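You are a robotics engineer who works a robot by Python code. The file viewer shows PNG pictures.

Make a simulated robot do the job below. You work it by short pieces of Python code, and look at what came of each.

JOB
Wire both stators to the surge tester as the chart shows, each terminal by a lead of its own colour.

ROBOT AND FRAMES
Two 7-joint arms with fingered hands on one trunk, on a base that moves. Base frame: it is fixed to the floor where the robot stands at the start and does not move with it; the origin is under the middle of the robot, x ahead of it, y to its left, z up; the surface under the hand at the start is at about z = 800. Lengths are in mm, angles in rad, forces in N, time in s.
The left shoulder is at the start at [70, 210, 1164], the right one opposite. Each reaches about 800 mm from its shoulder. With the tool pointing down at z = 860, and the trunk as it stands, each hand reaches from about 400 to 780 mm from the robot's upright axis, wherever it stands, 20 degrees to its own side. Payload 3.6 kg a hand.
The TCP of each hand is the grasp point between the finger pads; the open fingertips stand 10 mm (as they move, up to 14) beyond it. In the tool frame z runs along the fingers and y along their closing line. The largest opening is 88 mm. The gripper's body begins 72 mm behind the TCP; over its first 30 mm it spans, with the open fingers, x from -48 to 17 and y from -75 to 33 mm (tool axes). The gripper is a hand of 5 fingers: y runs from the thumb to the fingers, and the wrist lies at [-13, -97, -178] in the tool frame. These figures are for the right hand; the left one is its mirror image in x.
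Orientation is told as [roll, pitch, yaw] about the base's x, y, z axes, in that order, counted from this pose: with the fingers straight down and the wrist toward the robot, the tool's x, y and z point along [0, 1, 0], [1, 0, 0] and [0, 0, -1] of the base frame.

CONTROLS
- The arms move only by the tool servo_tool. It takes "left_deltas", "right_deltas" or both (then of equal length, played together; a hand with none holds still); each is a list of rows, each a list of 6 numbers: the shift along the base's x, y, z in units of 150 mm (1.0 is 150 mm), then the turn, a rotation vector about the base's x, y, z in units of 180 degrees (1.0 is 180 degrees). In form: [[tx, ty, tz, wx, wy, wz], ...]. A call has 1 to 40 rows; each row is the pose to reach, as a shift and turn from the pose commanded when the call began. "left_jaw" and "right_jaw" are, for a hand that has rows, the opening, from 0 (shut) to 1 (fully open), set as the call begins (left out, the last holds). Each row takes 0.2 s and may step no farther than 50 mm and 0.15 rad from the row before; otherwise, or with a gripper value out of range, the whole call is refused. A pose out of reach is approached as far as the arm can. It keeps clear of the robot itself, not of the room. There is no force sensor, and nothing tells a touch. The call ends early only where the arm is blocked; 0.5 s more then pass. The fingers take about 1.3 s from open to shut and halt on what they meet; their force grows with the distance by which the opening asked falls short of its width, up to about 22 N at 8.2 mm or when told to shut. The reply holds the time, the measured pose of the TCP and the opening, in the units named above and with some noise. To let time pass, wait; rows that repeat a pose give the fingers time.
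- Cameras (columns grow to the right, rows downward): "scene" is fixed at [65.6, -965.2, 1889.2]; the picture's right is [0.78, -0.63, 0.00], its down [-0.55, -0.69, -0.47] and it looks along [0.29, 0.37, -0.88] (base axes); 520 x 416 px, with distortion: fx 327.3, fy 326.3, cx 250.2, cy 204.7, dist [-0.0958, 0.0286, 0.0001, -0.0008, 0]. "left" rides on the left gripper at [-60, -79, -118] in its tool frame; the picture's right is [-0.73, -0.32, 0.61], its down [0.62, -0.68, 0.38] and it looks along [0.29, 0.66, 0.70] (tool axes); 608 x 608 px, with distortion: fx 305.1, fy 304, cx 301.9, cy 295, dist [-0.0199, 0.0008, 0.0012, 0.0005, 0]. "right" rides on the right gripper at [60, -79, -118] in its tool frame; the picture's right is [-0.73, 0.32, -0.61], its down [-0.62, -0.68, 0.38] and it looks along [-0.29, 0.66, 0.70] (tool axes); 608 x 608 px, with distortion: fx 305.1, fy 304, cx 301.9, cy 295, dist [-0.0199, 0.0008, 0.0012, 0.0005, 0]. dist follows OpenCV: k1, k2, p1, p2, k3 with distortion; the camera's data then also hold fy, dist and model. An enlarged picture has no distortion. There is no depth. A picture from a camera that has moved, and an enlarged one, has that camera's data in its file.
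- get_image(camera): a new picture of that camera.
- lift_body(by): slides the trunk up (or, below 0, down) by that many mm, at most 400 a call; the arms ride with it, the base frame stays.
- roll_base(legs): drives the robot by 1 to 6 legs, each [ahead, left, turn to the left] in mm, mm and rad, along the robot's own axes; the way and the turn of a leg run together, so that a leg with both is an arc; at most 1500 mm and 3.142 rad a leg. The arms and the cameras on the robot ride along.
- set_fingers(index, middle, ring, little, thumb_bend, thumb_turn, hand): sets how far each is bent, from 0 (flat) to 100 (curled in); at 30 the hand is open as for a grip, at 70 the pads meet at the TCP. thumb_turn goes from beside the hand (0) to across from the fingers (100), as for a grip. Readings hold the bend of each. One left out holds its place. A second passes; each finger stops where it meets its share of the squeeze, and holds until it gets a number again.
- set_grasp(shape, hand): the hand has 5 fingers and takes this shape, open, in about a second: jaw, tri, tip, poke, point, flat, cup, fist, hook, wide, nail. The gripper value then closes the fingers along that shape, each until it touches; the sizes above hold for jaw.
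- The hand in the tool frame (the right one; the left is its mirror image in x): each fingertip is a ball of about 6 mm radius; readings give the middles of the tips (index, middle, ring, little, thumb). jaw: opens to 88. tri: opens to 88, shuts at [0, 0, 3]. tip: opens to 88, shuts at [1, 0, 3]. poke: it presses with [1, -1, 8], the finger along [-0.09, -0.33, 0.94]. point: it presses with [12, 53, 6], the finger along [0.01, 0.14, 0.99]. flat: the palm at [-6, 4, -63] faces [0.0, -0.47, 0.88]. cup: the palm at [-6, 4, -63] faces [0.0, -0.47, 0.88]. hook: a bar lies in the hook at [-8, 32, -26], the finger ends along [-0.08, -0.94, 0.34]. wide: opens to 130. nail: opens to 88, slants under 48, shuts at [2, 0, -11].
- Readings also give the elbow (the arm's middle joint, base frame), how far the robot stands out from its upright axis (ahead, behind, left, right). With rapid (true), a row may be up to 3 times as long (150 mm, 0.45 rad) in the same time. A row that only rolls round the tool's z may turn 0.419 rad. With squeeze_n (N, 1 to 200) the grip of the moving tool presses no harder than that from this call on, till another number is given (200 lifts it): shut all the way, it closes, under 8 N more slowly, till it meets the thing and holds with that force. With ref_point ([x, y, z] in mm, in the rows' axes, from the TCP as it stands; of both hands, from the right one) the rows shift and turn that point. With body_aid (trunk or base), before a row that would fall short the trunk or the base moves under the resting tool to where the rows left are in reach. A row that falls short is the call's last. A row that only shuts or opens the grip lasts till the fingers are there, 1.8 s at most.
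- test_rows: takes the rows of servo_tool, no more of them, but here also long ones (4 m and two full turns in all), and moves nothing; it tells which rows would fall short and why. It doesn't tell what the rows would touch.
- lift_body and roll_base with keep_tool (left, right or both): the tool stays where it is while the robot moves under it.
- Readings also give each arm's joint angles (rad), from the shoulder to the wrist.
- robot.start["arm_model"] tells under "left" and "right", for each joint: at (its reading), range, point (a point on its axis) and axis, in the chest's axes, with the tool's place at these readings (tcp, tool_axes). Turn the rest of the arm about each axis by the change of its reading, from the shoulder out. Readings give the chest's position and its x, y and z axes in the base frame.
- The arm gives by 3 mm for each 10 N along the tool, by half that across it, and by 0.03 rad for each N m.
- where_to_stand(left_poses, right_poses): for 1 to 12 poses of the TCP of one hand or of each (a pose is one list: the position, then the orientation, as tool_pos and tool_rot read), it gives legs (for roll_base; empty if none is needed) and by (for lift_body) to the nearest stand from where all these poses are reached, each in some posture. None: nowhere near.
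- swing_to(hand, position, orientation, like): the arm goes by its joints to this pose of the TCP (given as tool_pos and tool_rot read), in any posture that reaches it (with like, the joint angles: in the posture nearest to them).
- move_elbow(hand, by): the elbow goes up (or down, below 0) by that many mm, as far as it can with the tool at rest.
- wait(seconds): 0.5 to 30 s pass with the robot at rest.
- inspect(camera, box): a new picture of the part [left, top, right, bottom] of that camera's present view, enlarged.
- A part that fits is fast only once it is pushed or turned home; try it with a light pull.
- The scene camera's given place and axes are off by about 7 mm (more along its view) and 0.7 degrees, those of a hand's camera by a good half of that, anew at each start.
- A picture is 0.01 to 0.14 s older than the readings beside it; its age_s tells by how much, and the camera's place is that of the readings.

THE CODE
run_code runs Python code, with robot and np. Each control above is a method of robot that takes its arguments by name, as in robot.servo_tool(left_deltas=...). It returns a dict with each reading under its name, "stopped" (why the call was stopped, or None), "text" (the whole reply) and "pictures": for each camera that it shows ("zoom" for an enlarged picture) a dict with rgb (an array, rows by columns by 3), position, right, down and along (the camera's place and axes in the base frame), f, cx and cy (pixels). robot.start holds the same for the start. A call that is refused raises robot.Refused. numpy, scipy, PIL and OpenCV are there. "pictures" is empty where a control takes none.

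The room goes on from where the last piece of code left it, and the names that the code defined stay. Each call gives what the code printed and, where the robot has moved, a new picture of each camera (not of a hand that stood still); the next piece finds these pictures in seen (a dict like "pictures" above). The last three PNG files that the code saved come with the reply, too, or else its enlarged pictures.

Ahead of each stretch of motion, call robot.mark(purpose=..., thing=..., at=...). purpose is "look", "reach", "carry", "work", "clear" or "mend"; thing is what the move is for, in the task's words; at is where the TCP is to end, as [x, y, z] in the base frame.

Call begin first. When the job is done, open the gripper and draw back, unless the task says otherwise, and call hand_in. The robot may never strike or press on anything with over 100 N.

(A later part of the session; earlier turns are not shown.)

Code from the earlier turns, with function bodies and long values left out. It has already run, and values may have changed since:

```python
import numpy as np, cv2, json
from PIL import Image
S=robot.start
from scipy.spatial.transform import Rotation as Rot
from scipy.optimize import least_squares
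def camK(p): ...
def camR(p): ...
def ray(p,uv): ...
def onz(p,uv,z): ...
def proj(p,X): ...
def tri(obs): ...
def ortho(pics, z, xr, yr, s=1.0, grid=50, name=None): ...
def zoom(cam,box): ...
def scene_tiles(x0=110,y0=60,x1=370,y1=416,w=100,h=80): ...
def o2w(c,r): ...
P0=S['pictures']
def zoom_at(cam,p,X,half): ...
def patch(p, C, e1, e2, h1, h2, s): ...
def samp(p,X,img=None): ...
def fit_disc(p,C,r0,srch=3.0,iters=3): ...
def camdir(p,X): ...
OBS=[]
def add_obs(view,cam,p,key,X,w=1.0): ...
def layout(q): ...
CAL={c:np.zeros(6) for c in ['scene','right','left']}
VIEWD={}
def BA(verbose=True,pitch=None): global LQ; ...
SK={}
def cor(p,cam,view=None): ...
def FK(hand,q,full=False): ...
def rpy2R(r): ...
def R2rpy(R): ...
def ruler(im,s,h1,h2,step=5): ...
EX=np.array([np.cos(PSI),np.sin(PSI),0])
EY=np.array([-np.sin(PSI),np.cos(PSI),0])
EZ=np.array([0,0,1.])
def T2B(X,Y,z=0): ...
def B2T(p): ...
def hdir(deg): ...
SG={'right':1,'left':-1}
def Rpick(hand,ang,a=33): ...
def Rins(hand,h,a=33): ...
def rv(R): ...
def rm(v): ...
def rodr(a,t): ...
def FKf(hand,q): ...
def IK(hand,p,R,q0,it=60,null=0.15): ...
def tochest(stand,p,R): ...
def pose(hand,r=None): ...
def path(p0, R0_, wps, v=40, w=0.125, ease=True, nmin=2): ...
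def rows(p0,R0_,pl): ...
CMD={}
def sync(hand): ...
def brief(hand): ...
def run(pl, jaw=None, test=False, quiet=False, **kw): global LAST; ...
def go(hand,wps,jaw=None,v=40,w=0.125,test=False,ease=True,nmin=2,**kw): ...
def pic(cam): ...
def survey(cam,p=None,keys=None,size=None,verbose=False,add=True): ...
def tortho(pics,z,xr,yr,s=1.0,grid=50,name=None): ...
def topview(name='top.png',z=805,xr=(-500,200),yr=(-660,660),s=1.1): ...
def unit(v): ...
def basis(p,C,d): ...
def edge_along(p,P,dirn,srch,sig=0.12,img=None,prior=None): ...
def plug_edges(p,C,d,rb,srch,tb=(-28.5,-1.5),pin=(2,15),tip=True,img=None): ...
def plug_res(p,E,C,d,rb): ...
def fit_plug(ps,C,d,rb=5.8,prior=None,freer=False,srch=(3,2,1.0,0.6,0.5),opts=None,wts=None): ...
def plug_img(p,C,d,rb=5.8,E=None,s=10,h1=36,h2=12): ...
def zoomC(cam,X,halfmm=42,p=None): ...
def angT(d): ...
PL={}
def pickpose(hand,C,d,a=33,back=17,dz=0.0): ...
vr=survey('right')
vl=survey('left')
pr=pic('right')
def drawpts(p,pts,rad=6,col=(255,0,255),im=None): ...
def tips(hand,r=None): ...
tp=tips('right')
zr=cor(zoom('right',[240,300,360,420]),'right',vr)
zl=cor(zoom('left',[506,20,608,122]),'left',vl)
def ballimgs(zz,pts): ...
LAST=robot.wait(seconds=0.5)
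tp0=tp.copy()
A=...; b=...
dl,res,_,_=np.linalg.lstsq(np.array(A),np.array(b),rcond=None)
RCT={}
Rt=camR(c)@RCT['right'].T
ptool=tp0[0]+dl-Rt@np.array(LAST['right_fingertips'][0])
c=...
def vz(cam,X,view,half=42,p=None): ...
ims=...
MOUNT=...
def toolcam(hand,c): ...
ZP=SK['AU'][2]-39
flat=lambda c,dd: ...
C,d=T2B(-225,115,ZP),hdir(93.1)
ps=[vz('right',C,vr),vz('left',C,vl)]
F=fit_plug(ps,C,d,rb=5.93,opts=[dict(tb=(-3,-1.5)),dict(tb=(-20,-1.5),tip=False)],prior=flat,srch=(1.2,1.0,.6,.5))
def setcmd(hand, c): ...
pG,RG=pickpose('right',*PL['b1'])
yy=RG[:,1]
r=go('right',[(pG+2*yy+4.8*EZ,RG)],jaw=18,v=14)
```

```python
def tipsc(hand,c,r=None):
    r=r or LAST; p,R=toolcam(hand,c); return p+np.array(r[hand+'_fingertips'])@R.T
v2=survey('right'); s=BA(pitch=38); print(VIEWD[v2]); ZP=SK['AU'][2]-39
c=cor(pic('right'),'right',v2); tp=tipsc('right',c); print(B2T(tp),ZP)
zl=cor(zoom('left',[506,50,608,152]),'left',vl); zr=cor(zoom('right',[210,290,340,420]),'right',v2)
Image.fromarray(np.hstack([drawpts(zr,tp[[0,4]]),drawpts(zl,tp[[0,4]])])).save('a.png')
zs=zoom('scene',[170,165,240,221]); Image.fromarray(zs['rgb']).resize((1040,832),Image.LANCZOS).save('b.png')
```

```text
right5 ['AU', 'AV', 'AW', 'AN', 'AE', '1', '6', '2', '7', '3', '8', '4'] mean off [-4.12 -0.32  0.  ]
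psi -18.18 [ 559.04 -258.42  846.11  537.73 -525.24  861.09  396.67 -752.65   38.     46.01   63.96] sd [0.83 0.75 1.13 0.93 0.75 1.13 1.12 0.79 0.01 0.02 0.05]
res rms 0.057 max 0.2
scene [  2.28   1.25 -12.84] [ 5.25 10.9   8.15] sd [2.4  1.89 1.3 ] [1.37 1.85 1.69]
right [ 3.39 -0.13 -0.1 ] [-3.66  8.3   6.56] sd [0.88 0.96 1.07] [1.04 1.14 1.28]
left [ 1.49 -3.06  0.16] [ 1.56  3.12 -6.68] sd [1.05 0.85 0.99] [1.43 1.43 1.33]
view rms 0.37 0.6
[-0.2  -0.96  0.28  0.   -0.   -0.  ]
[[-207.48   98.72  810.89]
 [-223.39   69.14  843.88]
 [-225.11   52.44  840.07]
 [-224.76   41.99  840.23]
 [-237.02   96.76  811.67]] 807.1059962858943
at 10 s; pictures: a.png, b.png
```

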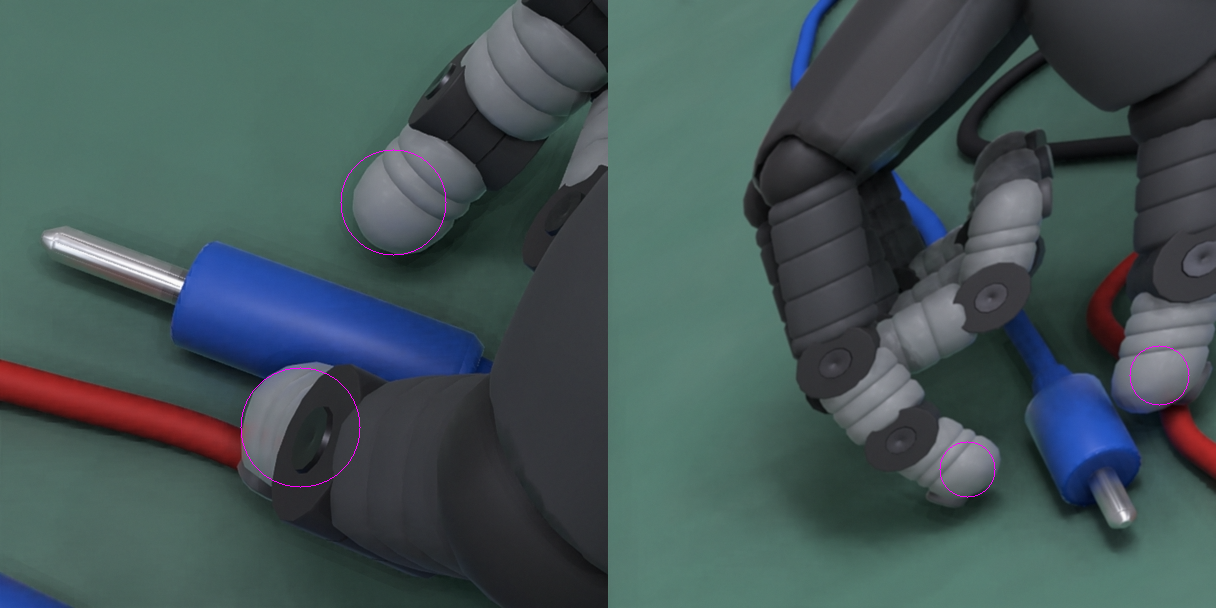

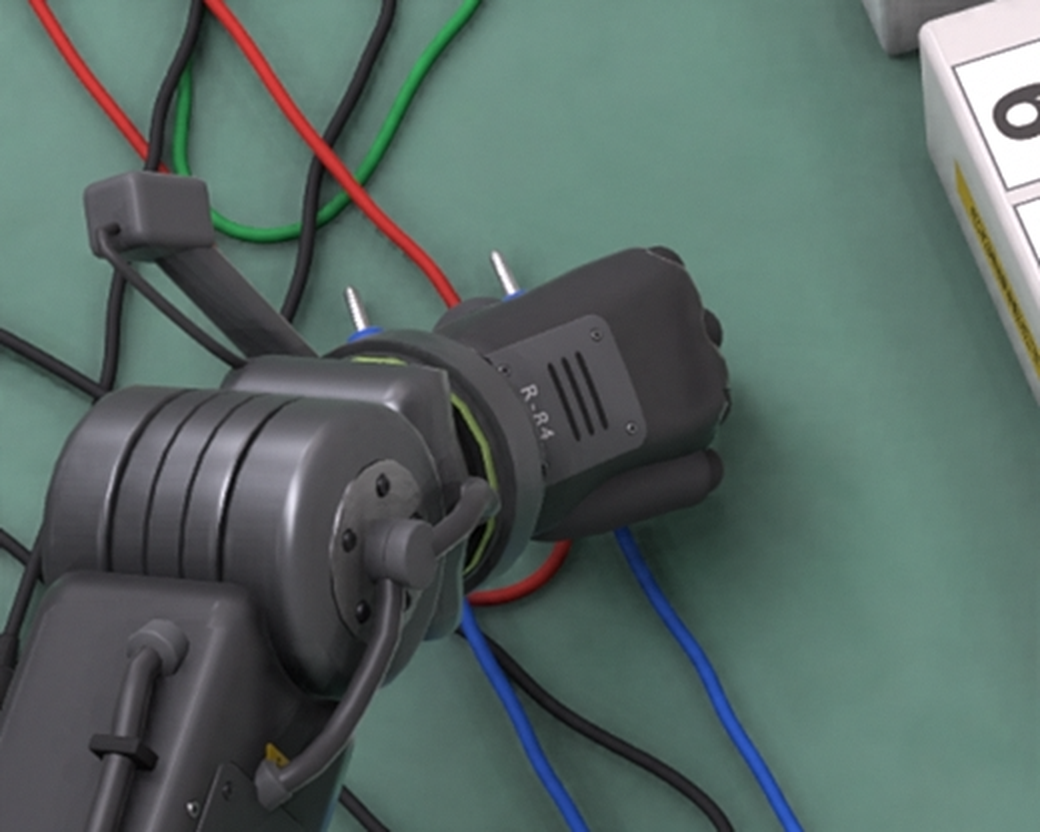

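```python
p0,Rr=CMD['right']
c0=pic('right')['position']
robot.mark(purpose='reach',thing='blue lead plug',at=(p0+6*yy-4*EZ).round().tolist())
r=run({'right':[(p0+3*yy-0.3*EZ,Rr),(p0+6*yy-2*EZ,Rr),(p0+6.5*yy-4*EZ,Rr)]})
r=run({'right':[CMD['right']]},jaw={'right':0})
print(r['right_fingertips'],r['right_bend'])
pr=pic('right'); dc=pr['position']-c0; print('cam moved',dc@yy,dc[2])
c=cor(pr,'right',v2); tp=tipsc('right',c); print(B2T(tp),ZP)
zl=cor(zoom('left',[506,50,608,152]),'left',vl); zr=cor(zoom('right',[210,290,340,420]),'right',v2)
Image.fromarray(np.hstack([drawpts(zr,tp[[0,4]]),drawpts(zl,tp[[0,4]])])).save('a.png')
```

```text
right t=11.4 T [-213.73   96.96  811.7 ] err(T) [1.58 0.4  0.87] rot err mrad [ 1.52  1.67 -0.18] w 18.3 q [ 0.52  0.69 -0.97  1.92  0.54 -0.84  1.19] elb [-495. -242.  956.] 
right t=13.3 T [-213.54   96.71  810.8 ] err(T) [ 1.77  0.14 -0.03] rot err mrad [-0.48 -1.94 -1.18] w 0.2 q [ 0.52  0.69 -0.97  1.92  0.53 -0.84  1.2 ] elb [-493. -242.  956.] 
[[4.5, 0.4, 2.2], [-7.0, -2.8, -44.4], [-20.7, -5.8, -50.8], [-30.0, -6.8, -55.5], [2.4, -16.2, 2.9]] [71.0, 97.0, 99.0, 100.0, 63.0, 100.0]
cam moved 7.98106306893147 -1.1999999999999318
[[-213.17  101.86  813.01]
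 [-214.66   66.73  845.84]
 [-216.9    51.62  843.74]
 [-217.37   41.22  842.62]
 [-229.67   99.65  811.25]] 807.1059962858943
at 14 s; pictures: scene, right, a.png
```

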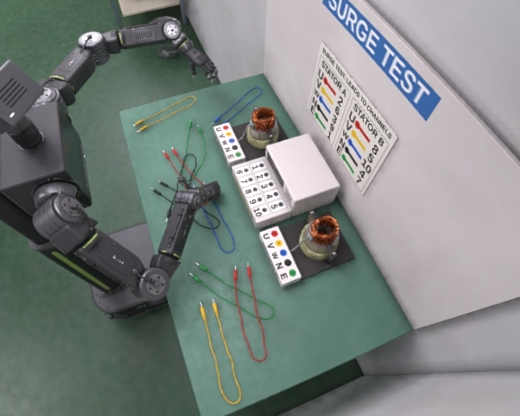

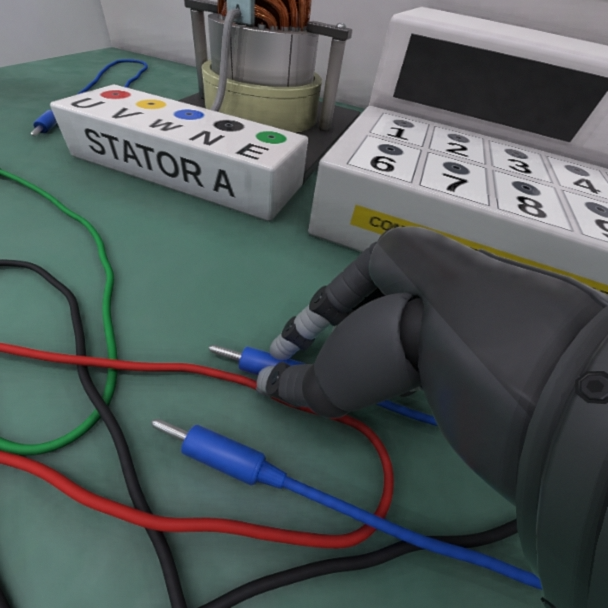

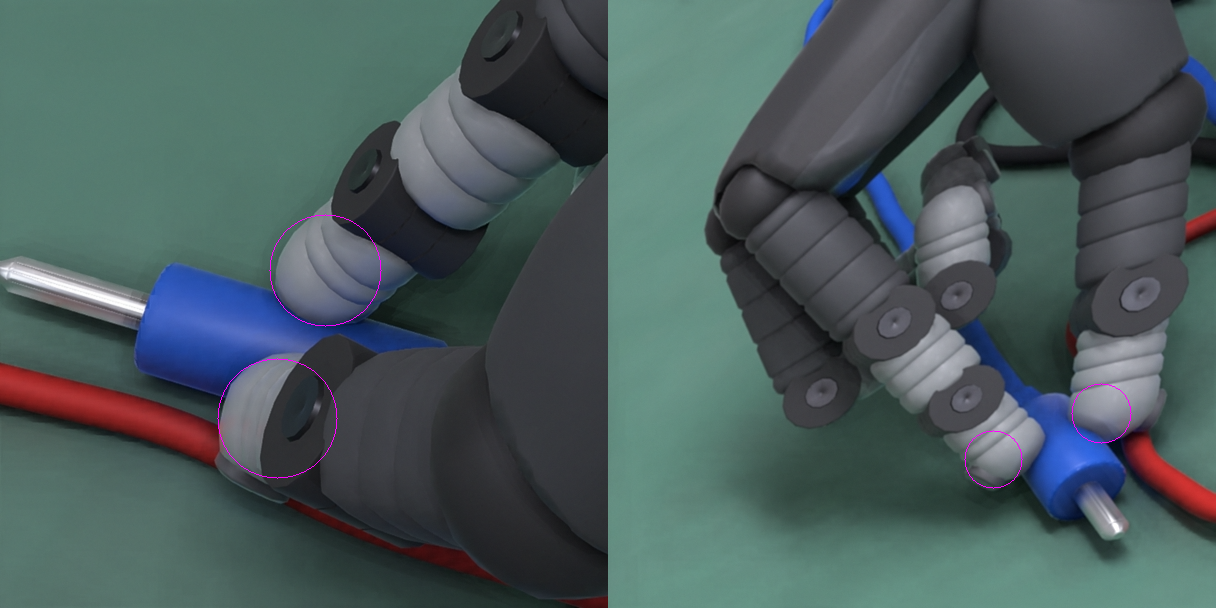

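```python
p0,Rr=CMD['right']
robot.mark(purpose='mend',thing='blue lead plug',at=(p0+3*yy-4.5*EZ).round().tolist())
r=run({'right':[(p0+1*yy,Rr),(p0+3*yy-1*EZ,Rr),(p0+4*yy-3*EZ,Rr),(p0+4*yy-4.5*EZ,Rr)]},jaw={'right':20/88})
print(r['right_fingertips'],r['right_bend'])
def look1():
    global pr,tp
    pr=pic('right'); c=cor(pr,'right',v2); tp=tipsc('right',c); print(B2T(tp[[0,4]]),ZP,'cam tool',B2T(toolcam('right',c)[0]))
    zl=cor(zoom('left',[506,50,608,152]),'left',vl); zr=cor(zoom('right',[210,290,340,420]),'right',v2)
    Image.fromarray(np.hstack([drawpts(zr,tp[[0,4]]),drawpts(zl,tp[[0,4]])])).save('a.png')
look1()
```

```text
right t=15.0 T [-210.15   97.59  811.3 ] err(T) [1.17 0.82 4.97] rot err mrad [ 1.2  -3.42  0.83] w 22.7 q [ 0.53  0.68 -0.97  1.9   0.55 -0.83  1.18] elb [-492. -242.  952.] 
[[-0.1, 16.0, 2.7], [-7.5, -3.1, -39.2], [-21.3, -5.8, -45.5], [-30.8, -7.0, -52.0], [2.0, -18.8, 1.9]] [60.0, 93.0, 95.0, 96.0, 58.0, 100.0]
[[-194.73   99.5   810.64]
 [-229.55   98.9   812.44]] 807.1059962858943 cam tool [-210.63   97.23  812.95]
at 15 s; pictures: scene, right, a.png
```

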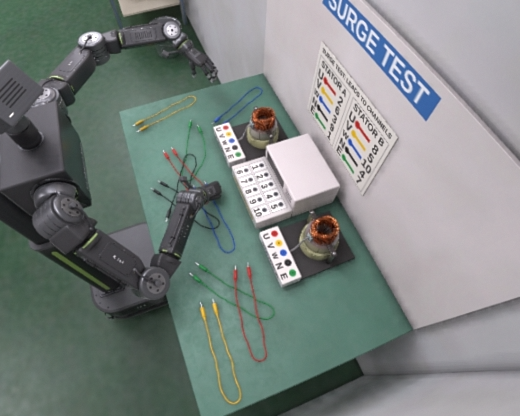

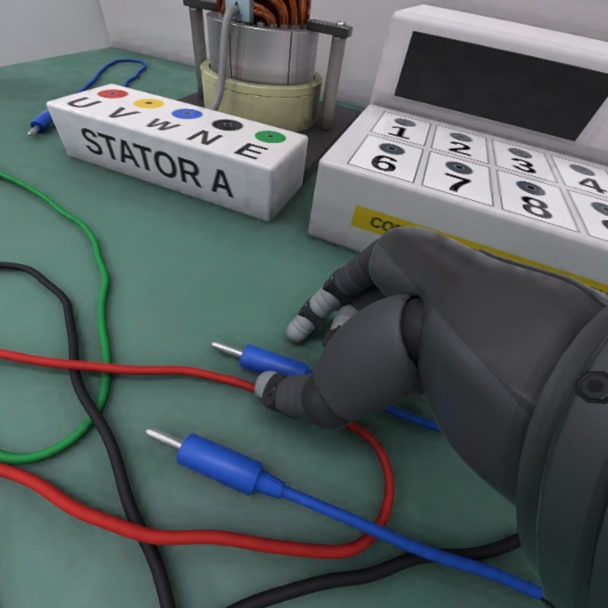

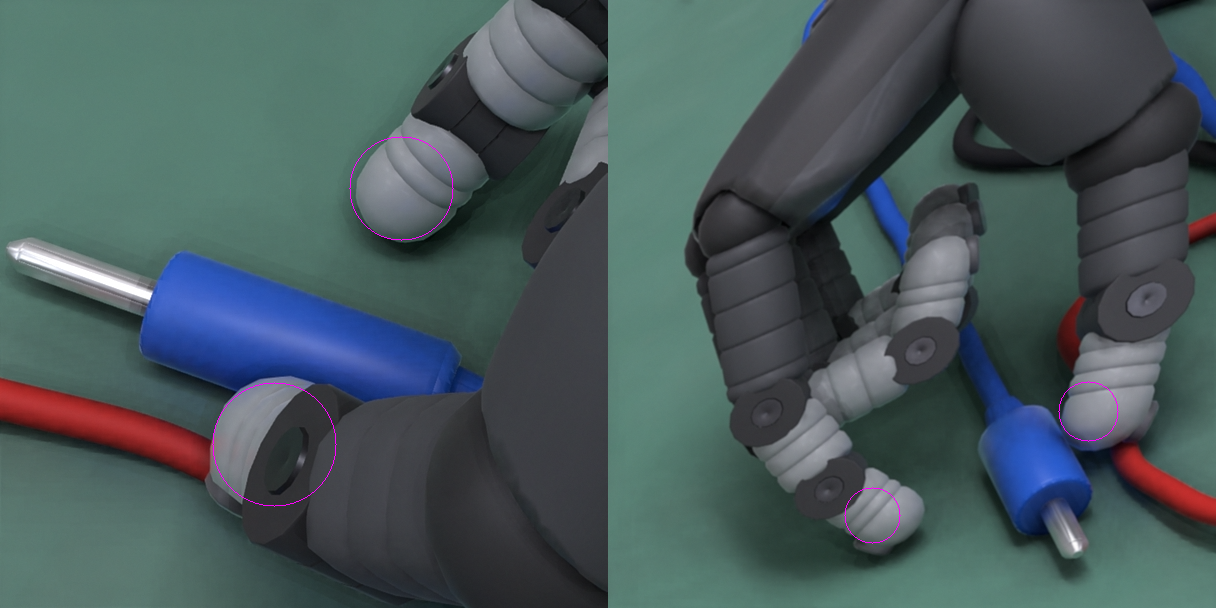

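```python
def pnp(cam,p=None,keys=None,sig=(2.0,0.006),verbose=False):
    # pose of this one view against the fixed socket layout
    n0=len(OBS); view=survey(cam,p,keys); O=OBS[n0:]; del OBS[n0:]
    if not O: VIEWD[view]=np.zeros(6); return view
    pos=O[0]['pos'];R=O[0]['R'];D=np.array([o['dir'] for o in O]);XX=np.array([SK[o['key']] for o in O]);W=np.array([o['w'] for o in O])
    def raw(x):
        c=CAL[cam]+x; pc=Rot.from_rotvec(c[3:]).inv().apply((XX-pos)@R-c[:3]); return pc-D*np.sum(pc*D,1)[:,None]
    s=least_squares(lambda x:np.r_[(raw(x)*W[:,None]/0.08).ravel(),x[:3]/sig[0],x[3:]/sig[1]],np.zeros(6),x_scale=[1,1,1,.003,.003,.003],loss='soft_l1',f_scale=2)
    VIEWD[view]=s.x; dp=R@s.x[:3]; dr=R@s.x[3:]
    print('  pnp shift T',np.array([dp@EX,dp@EY,dp[2]]),'rot',np.array([dr@EX,dr@EY,dr[2]])*1000,'res',np.linalg.norm(raw(s.x),axis=1).max().round(2))
    return view
v2=pnp('right'); look1()
ps=[vz('right',T2B(-221,105,ZP),v2),vz('left',T2B(-221,105,ZP),vl)]
F=fit_plug(ps,T2B(-221.5,115,ZP),hdir(93),rb=5.93,opts=[dict(tb=(-8,-1.5)),dict(tb=(-20,-1.5),tip=False)],prior=flat); print(B2T(F['C']),angT(F['d']),F['info'])
o=np.hstack([tortho(p,ZP-4,(-260,-190),(70,150),7,grid=10) for p in (cor(zoom('right',[170,290,370,490]),'right',v2),ps[1])]); Image.fromarray(o).save('b.png')
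```

```text
right6 ['AU', 'AV', 'AW', 'AN', 'AE', '1', '6', '2', '7', '3', '8', '4'] mean off [ 2.93 -0.88  0.  ]
  pnp shift T [ 0.48  0.56 -1.45] rot [ 0.79 -0.63 -1.05] res 0.03
[[-194.99   99.43  808.78]
 [-229.81   98.87  810.58]] 807.1059962858943 cam tool [-210.9    97.18  811.09]
[-220.85  117.12  807.12] 93.904125706501 [{'b': (2, 9, -0.33), 'p': (12, 28, -0.32), 'f': (4, 7, -0.09), 't': (0, 3, -0.45)}, {'b': (34, 38, 0.02), 'p': (28, 28, 0.04), 'f': (5, 7, 0.06)}]
at 15 s; pictures: a.png, b.png
```

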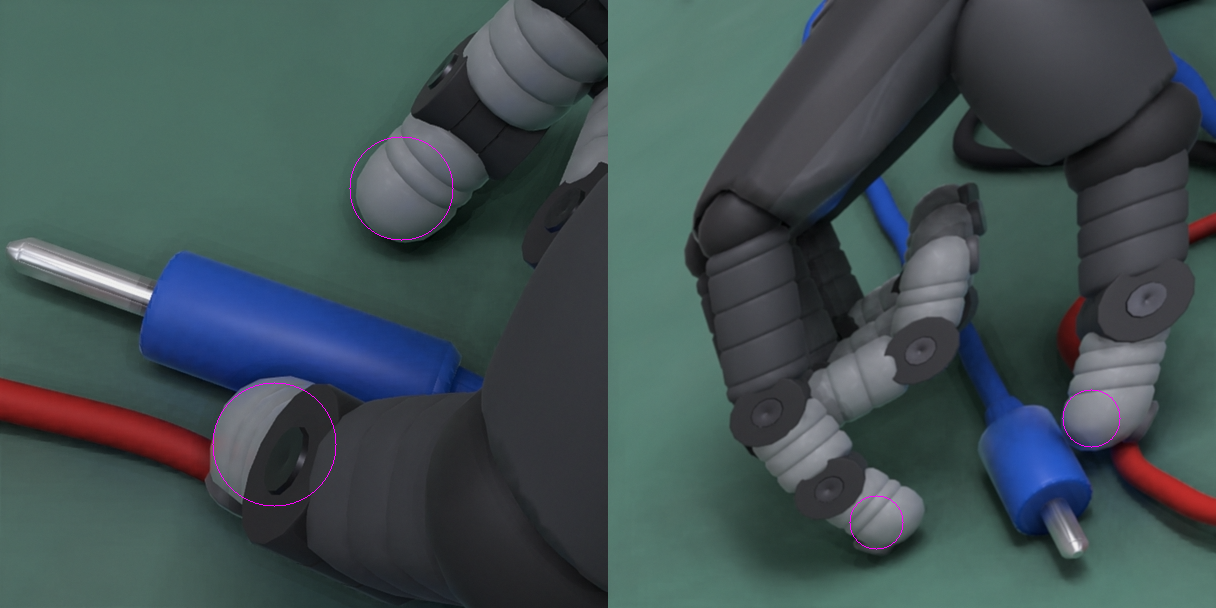

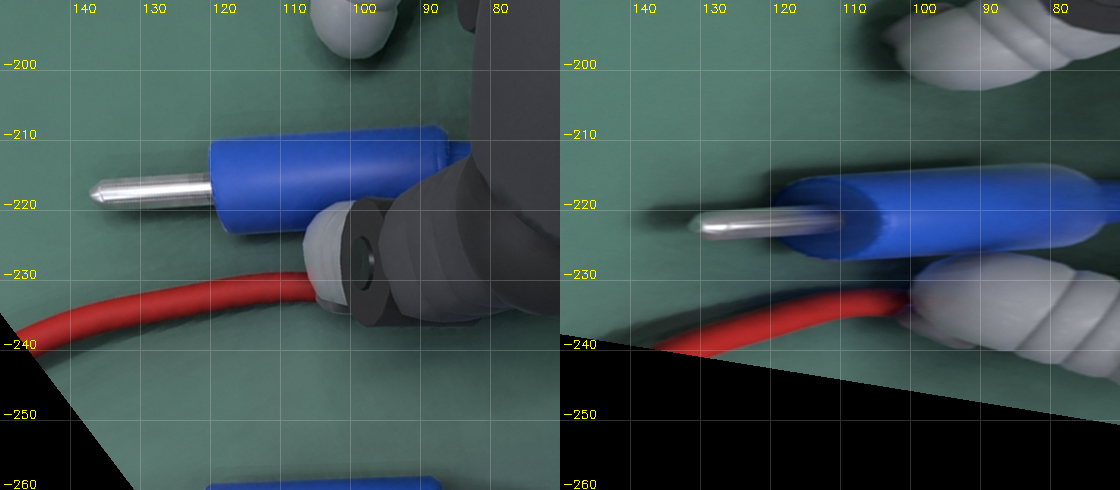

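```python
p0,Rr=CMD['right']
robot.mark(purpose='mend',thing='blue lead plug',at=(p0+11*yy+2*EZ).round().tolist())
r=run({'right':[(p0+8*EZ,Rr),(p0+4*yy+8*EZ,Rr),(p0+9*yy+7*EZ,Rr),(p0+11*yy+4*EZ,Rr),(p0+11*yy+1.5*EZ,Rr)]})
print(r['right_fingertips'],r['right_bend'])
v2=pnp('right'); vl=pnp('left',keys=['AU','AW','AE','1','6','10','BE']); look1()
```

```text
right t=16.7 T [-198.9    96.91  811.4 ] err(T) [ 1.43 -0.43  3.57] rot err mrad [0.36 5.08 0.83] w 19.8 q [ 0.56  0.67 -0.97  1.86  0.58 -0.83  1.15] elb [-485. -235.  954.] 
[[-0.1, 16.0, 2.7], [-7.5, -3.1, -39.2], [-21.3, -5.8, -45.5], [-30.8, -7.0, -52.0], [0.6, -18.0, 2.8]] [60.0, 93.0, 95.0, 96.0, 61.0, 100.0]
right7 ['AU', 'AV', 'AW', 'AN', 'AE', '1', '6', '2', '7', '3', '8', '4'] mean off [-0.94  1.04  0.  ]
  pnp shift T [-0.25 -0.43  0.59] rot [-1.43 -0.05  0.08] res 0.07
left8 ['AU', 'AW', 'AE', '1', '6', '10', 'BE'] mean off [-0.55  0.16  0.  ]
  pnp shift T [ 0.98 -0.86  0.12] rot [0.35 1.89 0.58] res 0.05
[[-184.39   99.37  810.08]
 [-218.37   98.16  810.51]] 807.1059962858943 cam tool [-200.28   97.12  812.46]
at 17 s; pictures: scene, right, a.png
```

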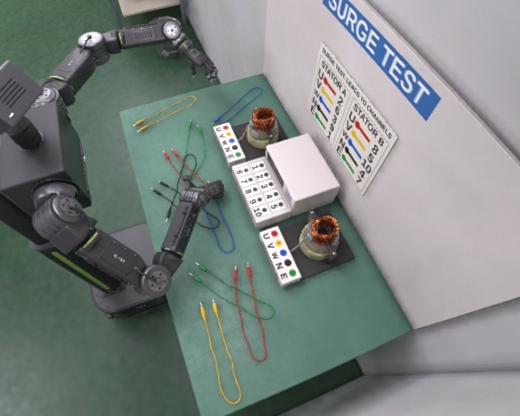

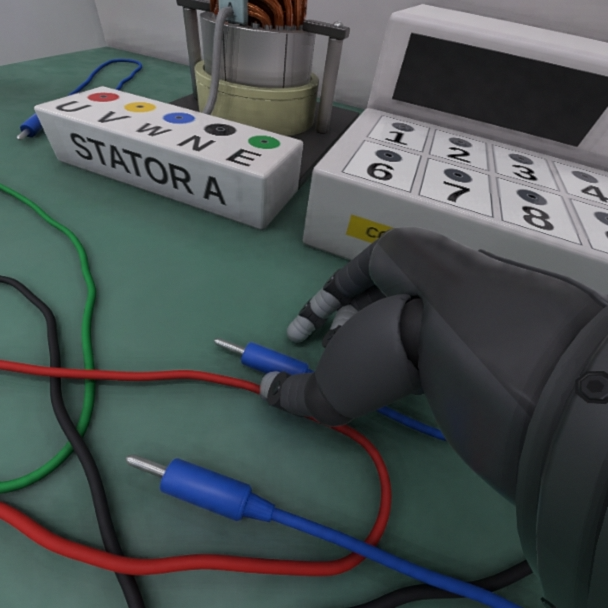

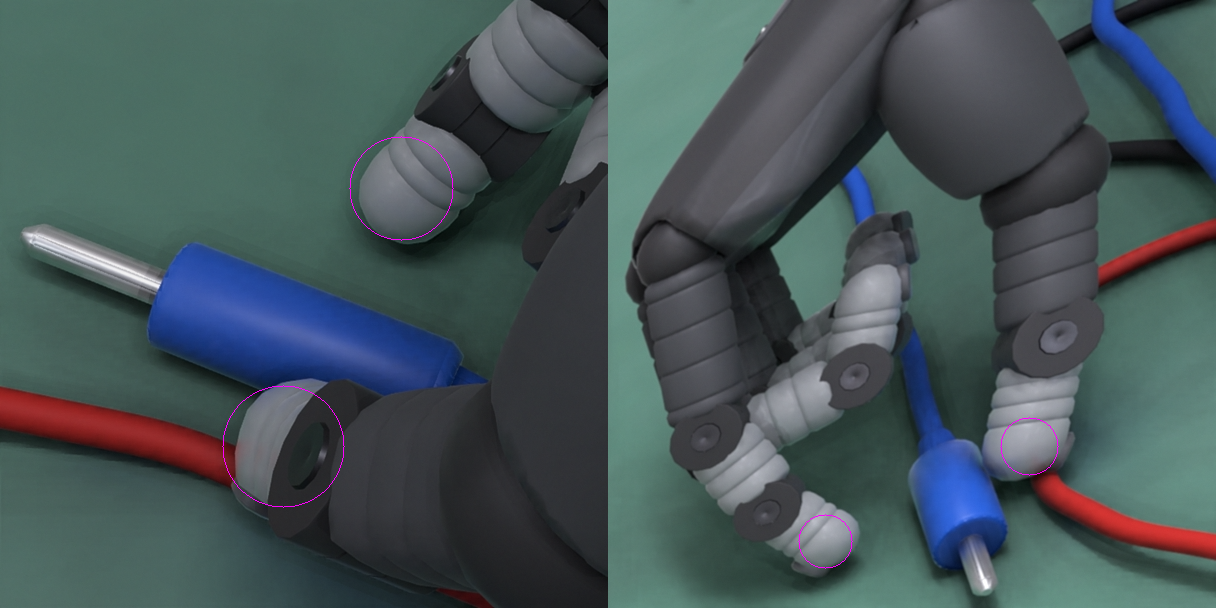

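```python
z=cor(zoom('scene',[165,100,230,152]),'scene')
p_,R_=np.array([355.4,-382.1,1120.4]),rpy2R([0.002,0.003,0])
def tool_hit(z,uv,p_,R_,x):
    o=R_.T@(z['position']-p_); v=R_.T@ray(z,uv); return o+v*(x-o[0])/v[0]
k=520/760
for nm,uv in [('thumbtip',(250,575)),('littlePIP',(540,456)),('littleDIP',(470,476)),('littletip',(440,452))]:
    for x in (0,-32,-40,-46): print(nm,x,tool_hit(z,np.array(uv)*k,p_,R_,x))
import glob,os
print(sorted(glob.glob('*'))[-8:])
c=cor(pic('right'),'right',v2); pt,Rt=toolcam('right',c)
zl=cor(zoom('left',[506,50,608,152]),'left',vl)
for nm,uv,x in [('idxPIP',(98,437),9),('idxDIP',(158,513),7),('midDIP',(245,374),-2),('thumbIP',(451,336),9),('idxnail',(200,572),0),('thumbbottom',(410,480),0),('thumbnail',(462,445),0)]:
    print(nm,tool_hit(zl,uv,pt,Rt,x))
zs=zoom('scene',[175,170,240,222]); Image.fromarray(zs['rgb']).resize((1040,832),Image.LANCZOS).save('b.png')
zr=zoom('right',[260,280,400,420]); Image.fromarray(zr['rgb']).save('c.png')
```

```text
thumbtip 0 [  0.   -51.6    1.19]
thumbtip -32 [-32.   -64.83 -41.27]
thumbtip -40 [-40.   -68.13 -51.89]
thumbtip -46 [-46.   -70.61 -59.85]
littlePIP 0 [ 0.   39.85 22.46]
littlePIP -32 [-32.    21.65 -21.16]
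littlePIP -40 [-40.    17.1  -32.07]
littlePIP -46 [-46.    13.69 -40.25]
littleDIP 0 [ 0.   17.44 13.84]
littleDIP -32 [-32.     0.46 -29.32]
littleDIP -40 [-40.    -3.79 -40.11]
littleDIP -46 [-46.    -6.97 -48.2 ]
littletip 0 [ 0.    9.8  -1.87]
littletip -32 [-32.    -6.76 -44.17]
littletip -40 [-40.   -10.91 -54.75]
littletip -46 [-46.   -14.01 -62.68]
['b.png', 'now.json', 'o_left.png', 'o_right.png', 'o_scene.png', 'pics', 'printed.txt', 'top.png']
idxPIP [  9.    29.14 -28.93]
idxDIP [ 7.   23.78 -8.33]
midDIP [ -2.     3.61 -27.06]
thumbIP [  9.   -25.78 -14.47]
idxnail [ 0.   20.32  7.33]
thumbbottom [  0.   -15.     8.19]
thumbnail [  0.   -23.58   6.12]
at 17 s; pictures: b.png, c.png
```

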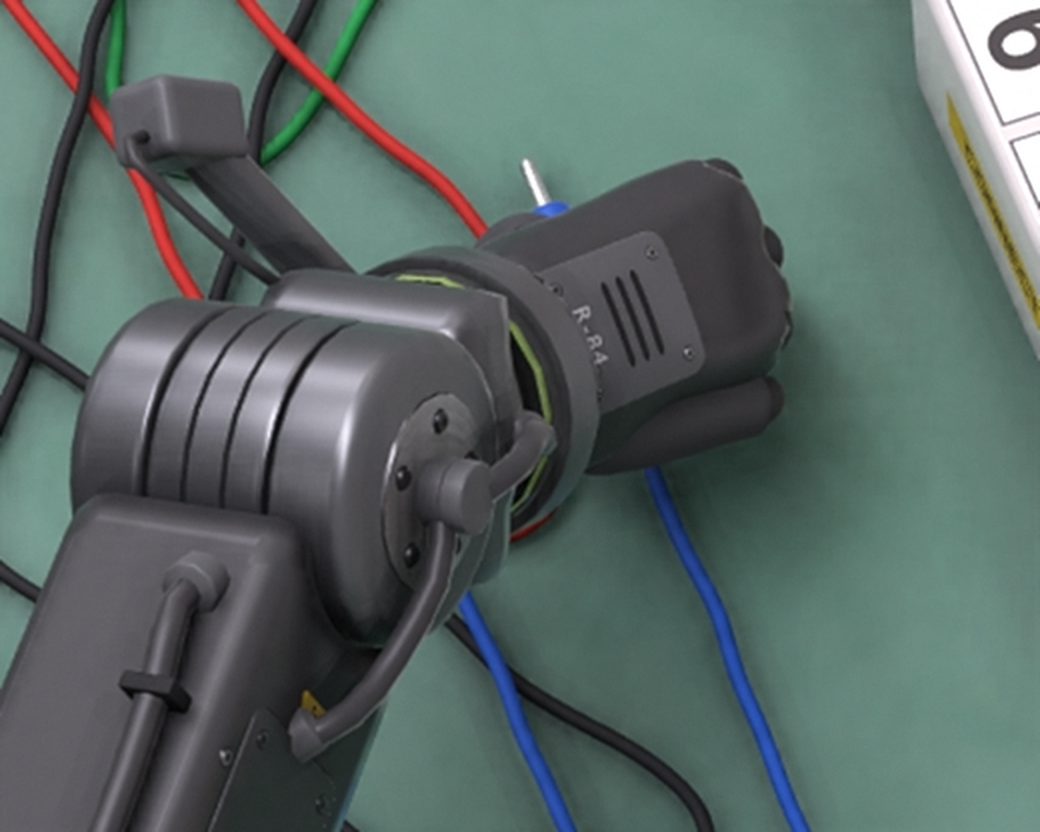

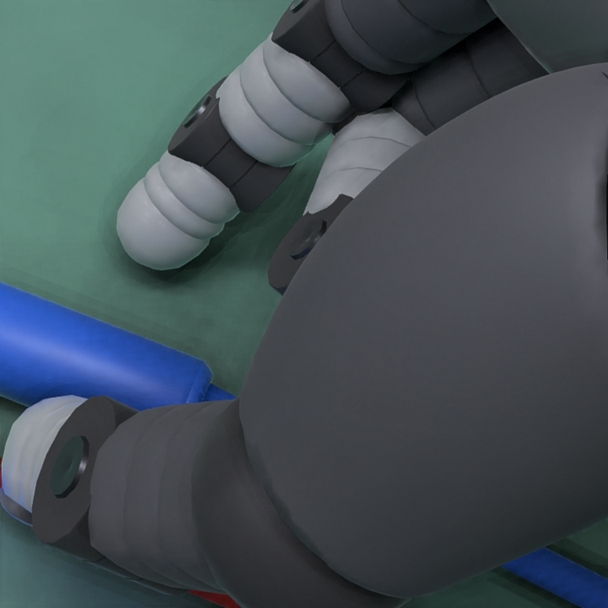

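```python
p0,Rr=CMD['right']
robot.mark(purpose='mend',thing='red lead beside the blue plug',at=(p0+12*EZ).round().tolist())
r=run({'right':[(p0+1*EZ,Rr),(p0+1*EZ-2*yy,Rr),(p0+1*EZ-4*yy,Rr),(p0+6*EZ-4*yy,Rr),(p0+12*EZ-4*yy,Rr)]},jaw={'right':40/88})
print(r['right_fingertips'],r['right_bend'])
v2=pnp('right'); vl=pnp('left',keys=['AU','AW','AE','1','6','10','BE']); look1()
```

```text
right t=18.7 T [-202.36   99.16  818.4 ] err(T) [ 1.97  2.02 -1.43] rot err mrad [-4.6  -1.88  0.82] w 43.2 q [ 0.56  0.68 -0.98  1.9   0.56 -0.84  1.19] elb [-484. -240.  961.] 
[[0.2, 25.1, 3.7], [-7.5, -3.1, -39.2], [-21.3, -5.8, -45.5], [-30.8, -7.0, -52.0], [-1.2, -29.2, 3.3]] [51.0, 93.0, 95.0, 96.0, 51.0, 100.0]
right9 ['AU', 'AV', 'AW', 'AN', 'AE', '1', '6', '2', '7', '3', '8', '4'] mean off [ 1.46 -0.71  0.  ]
  pnp shift T [-0.2   1.09 -0.74] rot [-1.47 -0.76 -0.99] res 0.04
left10 ['AU', 'AW', 'AE', '1', '6', '10', 'BE'] mean off [1.31 0.65 0.  ]
  pnp shift T [-0.42 -0.84  0.34] rot [-0.38  3.22  0.29] res 0.04
[[-179.11  102.31  815.78]
 [-233.27   98.1   815.26]] 807.1059962858943 cam tool [-204.07   98.84  818.73]
at 19 s; pictures: scene, right, a.png
```

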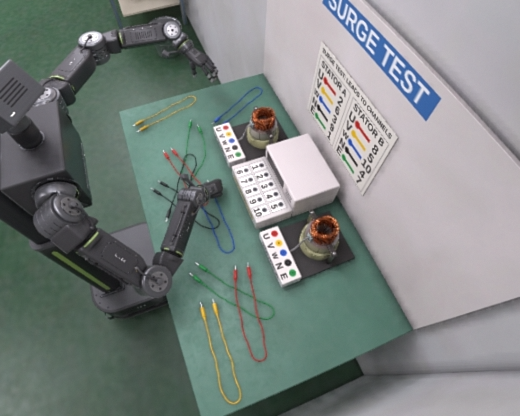

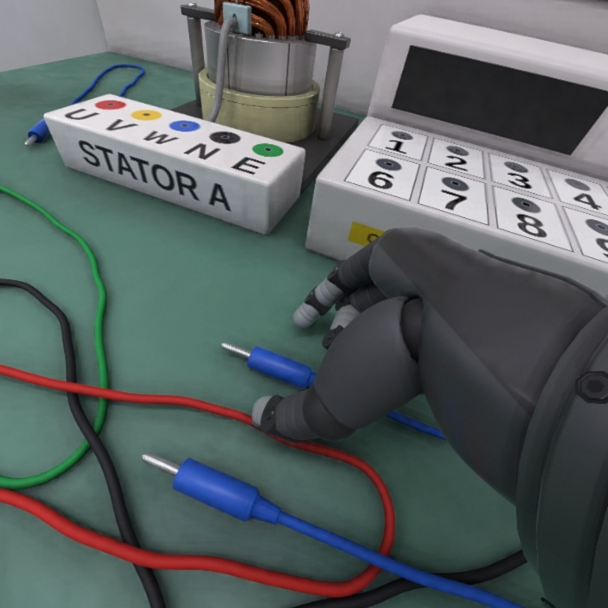

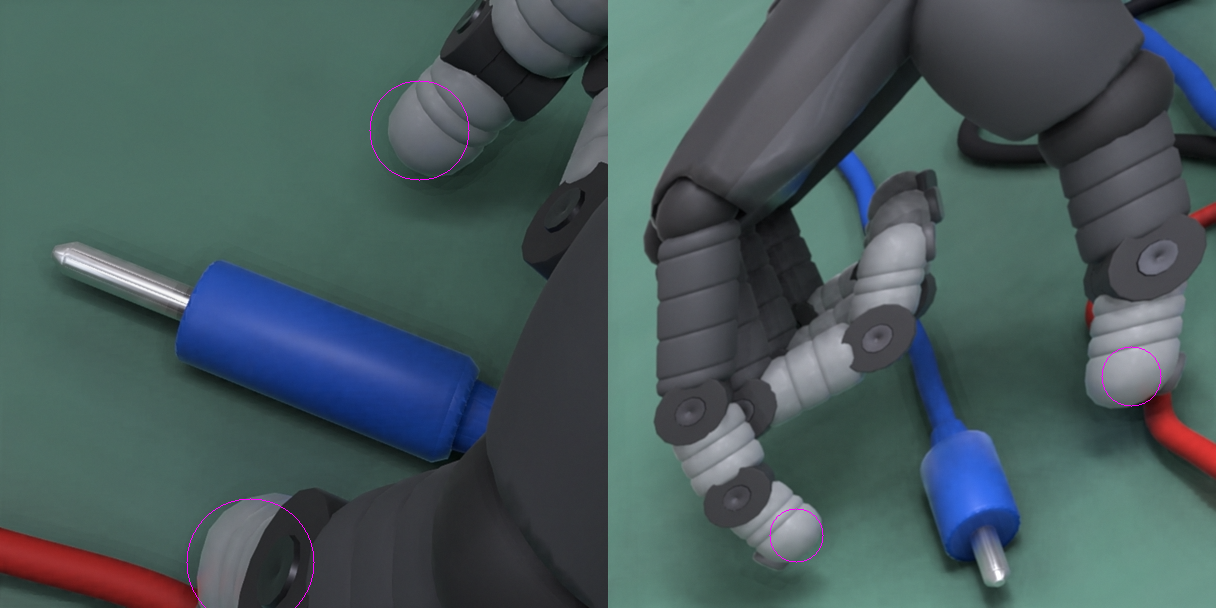

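```python
ps=[vz('right',T2B(-209,105,ZP),v2),vz('left',T2B(-209,105,ZP),vl)]
F=fit_plug(ps,T2B(-209,115,ZP),hdir(91),rb=5.93,opts=[{},dict(tb=(-20,-1.5),tip=False)],prior=flat); print(B2T(F['C']),angT(F['d']),F['info'])
PL['b1']=(F['C'],F['d'])
PIN=np.array([0.0,-0.8,2.8])
setcmd('right',cor(pic('right'),'right',v2))
pG,RG=pickpose('right',*PL['b1'],a=38,dz=-1.5)
robot.mark(purpose='reach',thing='blue lead plug',at=pG.round().tolist())
p0,Rr=CMD['right']
r=run({'right':[(np.r_[pG[:2],p0[2]],RG),(np.r_[pG[:2],p0[2]-1],RG),(np.r_[pG[:2],p0[2]-3],RG),(pG+3*EZ,RG),(pG,RG)]},jaw={'right':20/88})
print(r['right_fingertips'],r['right_bend'])
v2=pnp('right'); vl=pnp('left',keys=['AU','AW','AE','1','6','10','BE']); look1()
```

```text
[-207.08  117.21  807.1 ] 91.1821687436055 [{'b': (56, 56, 0.08), 'p': (28, 28, 0.04), 'f': (8, 8, 0.01), 't': (3, 3, 0.03)}, {'b': (38, 38, 0.04), 'p': (28, 28, 0.04), 'f': (8, 8, -0.16)}]
right t=20.4 T [-202.81   97.96  808.5 ] err(T) [ 3.08 -0.54  0.7 ] rot err mrad [ 4.68 -4.52  4.35] w 20.5 q [ 0.5   0.69 -0.95  1.87  0.56 -0.73  1.21] elb [-499. -245.  952.] 
[[1.4, 15.2, 3.4], [-7.1, -2.5, -39.8], [-21.3, -5.8, -45.5], [-31.2, -6.9, -51.3], [1.2, -14.9, 1.7]] [62.0, 93.0, 95.0, 96.0, 60.0, 100.0]
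right11 ['AU', 'AV', 'AW', 'AN', 'AE'] mean off [-6.67 -3.17  0.  ]
  pnp shift T [0.12 0.78 1.61] rot [-1.11 -3.21  0.61] res 0.03
left12 ['AU', 'AW', 'AE', '1', '6', '10', 'BE'] mean off [1.29 0.72 0.  ]
  pnp shift T [-0.42 -0.87  0.34] rot [-0.39  3.15  0.32] res 0.06
[[-189.97  101.62  808.42]
 [-220.04   99.66  809.44]] 807.1059962858943 cam tool [-205.1    98.04  810.13]
at 20 s; pictures: scene, right, a.png
```

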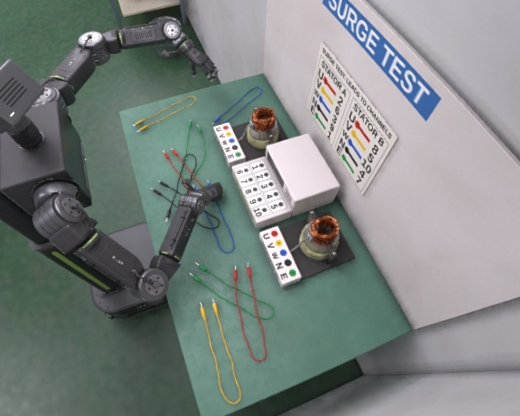

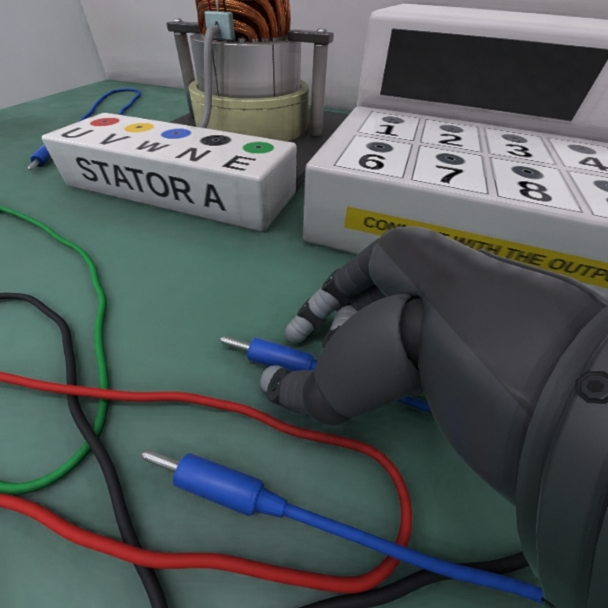

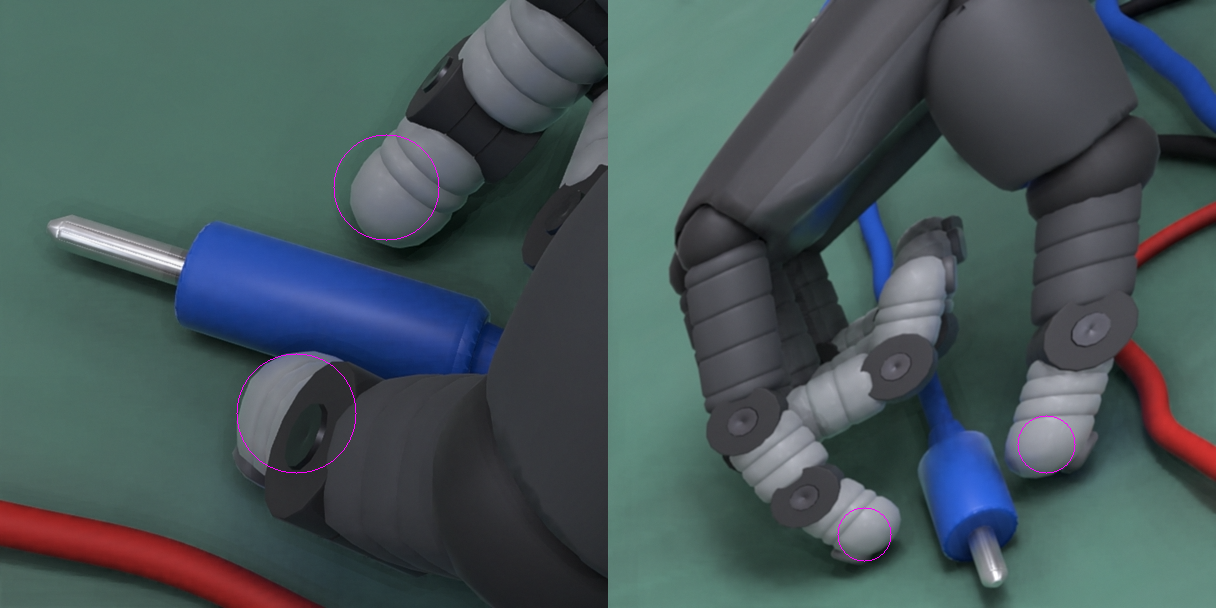

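```python
p0,Rr=CMD['right']
r=run({'right':[(p0-0.7*EZ,Rr)]*5},jaw={'right':0})
print(r['right_fingertips'],r['right_bend'])
v2=pnp('right'); look1()
```

```text
right t=22.1 T [-202.75   97.46  808.5 ] err(T) [ 3.14 -1.05  1.4 ] rot err mrad [ 3.53 -8.36  3.36] w 4.9 q [ 0.5   0.69 -0.95  1.87  0.56 -0.73  1.21] elb [-498. -244.  952.] 
[[1.7, 8.9, 2.2], [-7.0, -2.8, -46.4], [-20.3, -6.1, -51.1], [-29.3, -5.9, -57.6], [2.0, -8.0, 1.8]] [66.0, 98.0, 99.0, 100.0, 68.0, 100.0]
right13 ['AU', 'AV', 'AW', 'AN', 'AE'] mean off [-6.53 -3.14  0.  ]
  pnp shift T [0.02 0.78 1.62] rot [-1.19 -3.15  0.46] res 0.03
[[-196.2   100.44  809.65]
 [-213.1   100.03  810.02]] 807.1059962858943 cam tool [-205.04   97.54  810.25]
at 22 s; pictures: scene, right, a.png
```

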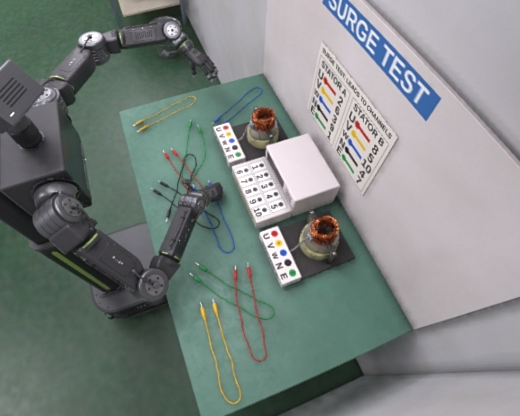

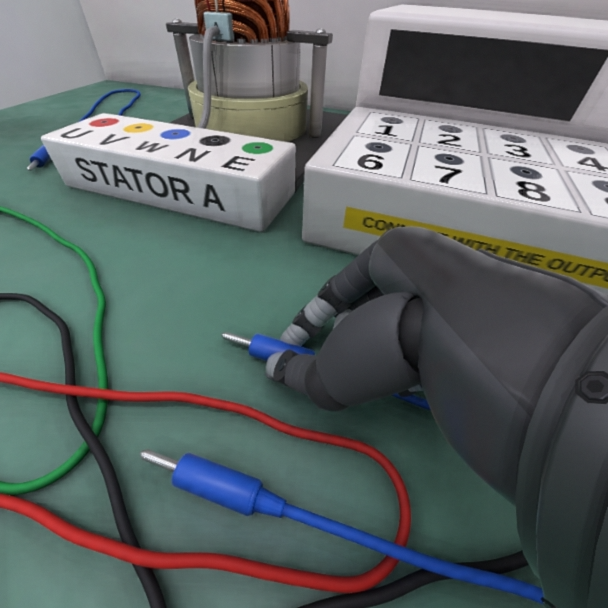

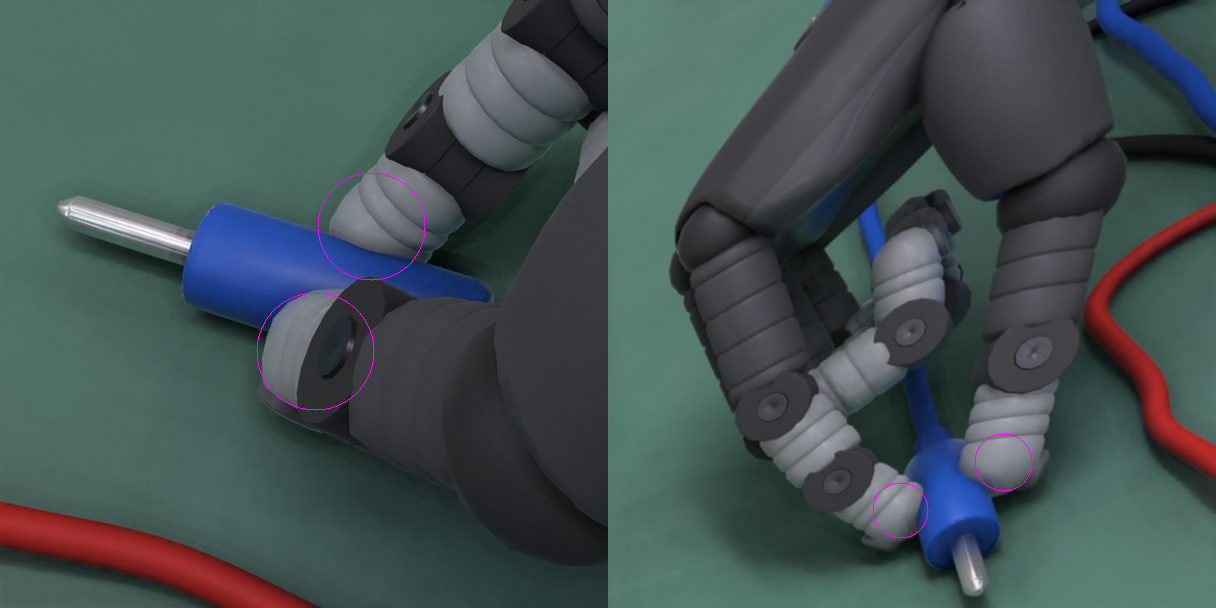

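```python
def inhand(hand,view,C0,d0,extra=(),tb=(-8,-1.5),prior=None,show='a.png',srch=(2,1.2,0.8,.6,.5),rb=5.93,xopts=None):
    p=pic(hand); c=cor(p,hand,view); pt,Rt=toolcam(hand,c)
    C=pt+Rt@C0; d=Rt@d0
    ps=[vz(hand,C-2*d,view,half=26,p=p)]+[vz(cam,C-2*d,vw,half=26) for cam,vw in extra]
    pf=(lambda cc,dd: prior(Rt.T@(cc-pt),Rt.T@dd)) if prior else None
    F=fit_plug(ps,C,d,rb=rb,opts=[dict(tb=tb)]+(xopts or [dict(tb=(-8,-1.5))]*len(extra)),prior=pf,srch=srch)
    Ct,dt=Rt.T@(F['C']-pt),Rt.T@F['d']
    print('in hand C',Ct,'d',dt.round(3).tolist(),'a %.1f skew %.1f'%(np.degrees(np.arctan2(dt[2],abs(dt[0]))),np.degrees(np.arcsin(dt[1]))),'tip',Ct+18*dt,F['info'])
    if show: Image.fromarray(np.vstack([plug_img(q,F['C'],F['d'],rb,E,s=16,h1=32,h2=11) for q,E in zip(ps,F['E'])])).save(show)
    F.update(Ct=Ct,dt=dt,pt=pt,Rt=Rt,ps=ps); return F
a_=np.radians(38); d0=np.array([np.cos(a_),0,np.sin(a_)]); C0=np.array([0,-0.5,3.5])+17*d0
F=inhand('right',v2,C0,d0,extra=[('left',vl)],tb=(-10,-1.5),xopts=[dict(tb=(-6,-1.5),tip=False)],show='b.png')
print(B2T(F['C']),F['d'])
p0,Rr=CMD['right']
robot.mark(purpose='carry',thing='blue lead plug',at=(SK['BW']+45*EZ).round().tolist())
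r=go('right',[(p0+45*EZ,Rr)],v=15)
print(r['right_fingertips'],r['right_bend'])
v2=pnp('right'); vl=pnp('left',keys=['AU','AW','AE','1','6','10','BE']); look1()
F=inhand('right',v2,F['Ct'],F['dt'],extra=[('left',vl)],tb=(-10,-1.5),xopts=[dict(tb=(-6,-1.5),tip=False)],show='c.png')
```

```text
in hand C [13.13  1.21 14.81] d [0.774, 0.017, 0.633] a 39.3 skew 1.0 tip [27.06  1.51 26.2 ] [{'b': (18, 18, 0.05), 'p': (28, 28, 0.01), 'f': (8, 8, 0.01), 't': (1, 3, 0.24)}, {'b': (10, 10, 0.06), 'p': (27, 28, 0.03), 'f': (8, 8, -0.13)}]
[-204.26  117.04  806.77] [ 0.3   0.95 -0.02]
right t=23.6 T [-205.22   97.61  850.6 ] err(T) [ 0.68 -0.9  -1.5 ] rot err mrad [ 0.46 -1.18  1.34] w 5.9 q [ 0.55  0.72 -0.92  1.97  0.61 -0.84  1.24] elb [-488. -247.  965.] 
[[1.7, 8.9, 2.2], [-6.8, -1.4, -48.8], [-21.0, -3.1, -55.3], [-30.9, -4.9, -59.9], [1.6, -9.0, 2.7]] [67.0, 100.0, 100.0, 100.0, 67.0, 100.0]
right14 ['AU', 'AV', 'AW', 'AN', 'AE', '1', '6', '2', '7', '3', '4', '8', '9'] mean off [-0.57  1.08  0.  ]
  pnp shift T [-0.13 -0.2  -0.22] rot [-1.64 -2.44 -1.23] res 0.03
left15 ['AU', 'AW', 'AE', '1', '6', '10', 'BE'] mean off [1.28 0.67 0.  ]
  pnp shift T [-0.42 -0.85  0.34] rot [-0.39  3.24  0.38] res 0.05
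[[-197.94   99.99  850.86]
 [-215.84   99.8   850.4 ]] 807.1059962858943 cam tool [-206.77   97.08  851.54]
in hand C [12.97  0.88 15.06] d [0.807, 0.039, 0.589] a 36.1 skew 2.2 tip [27.5   1.57 25.67] [{'b': (18, 18, -0.0), 'p': (28, 28, 0.04), 'f': (8, 8, -0.0), 't': (3, 3, 0.05)}, {'b': (10, 10, 0.03), 'p': (28, 28, 0.03), 'f': (8, 8, 0.02)}]
at 24 s; pictures: scene, right, b.png, a.png, c.png
```

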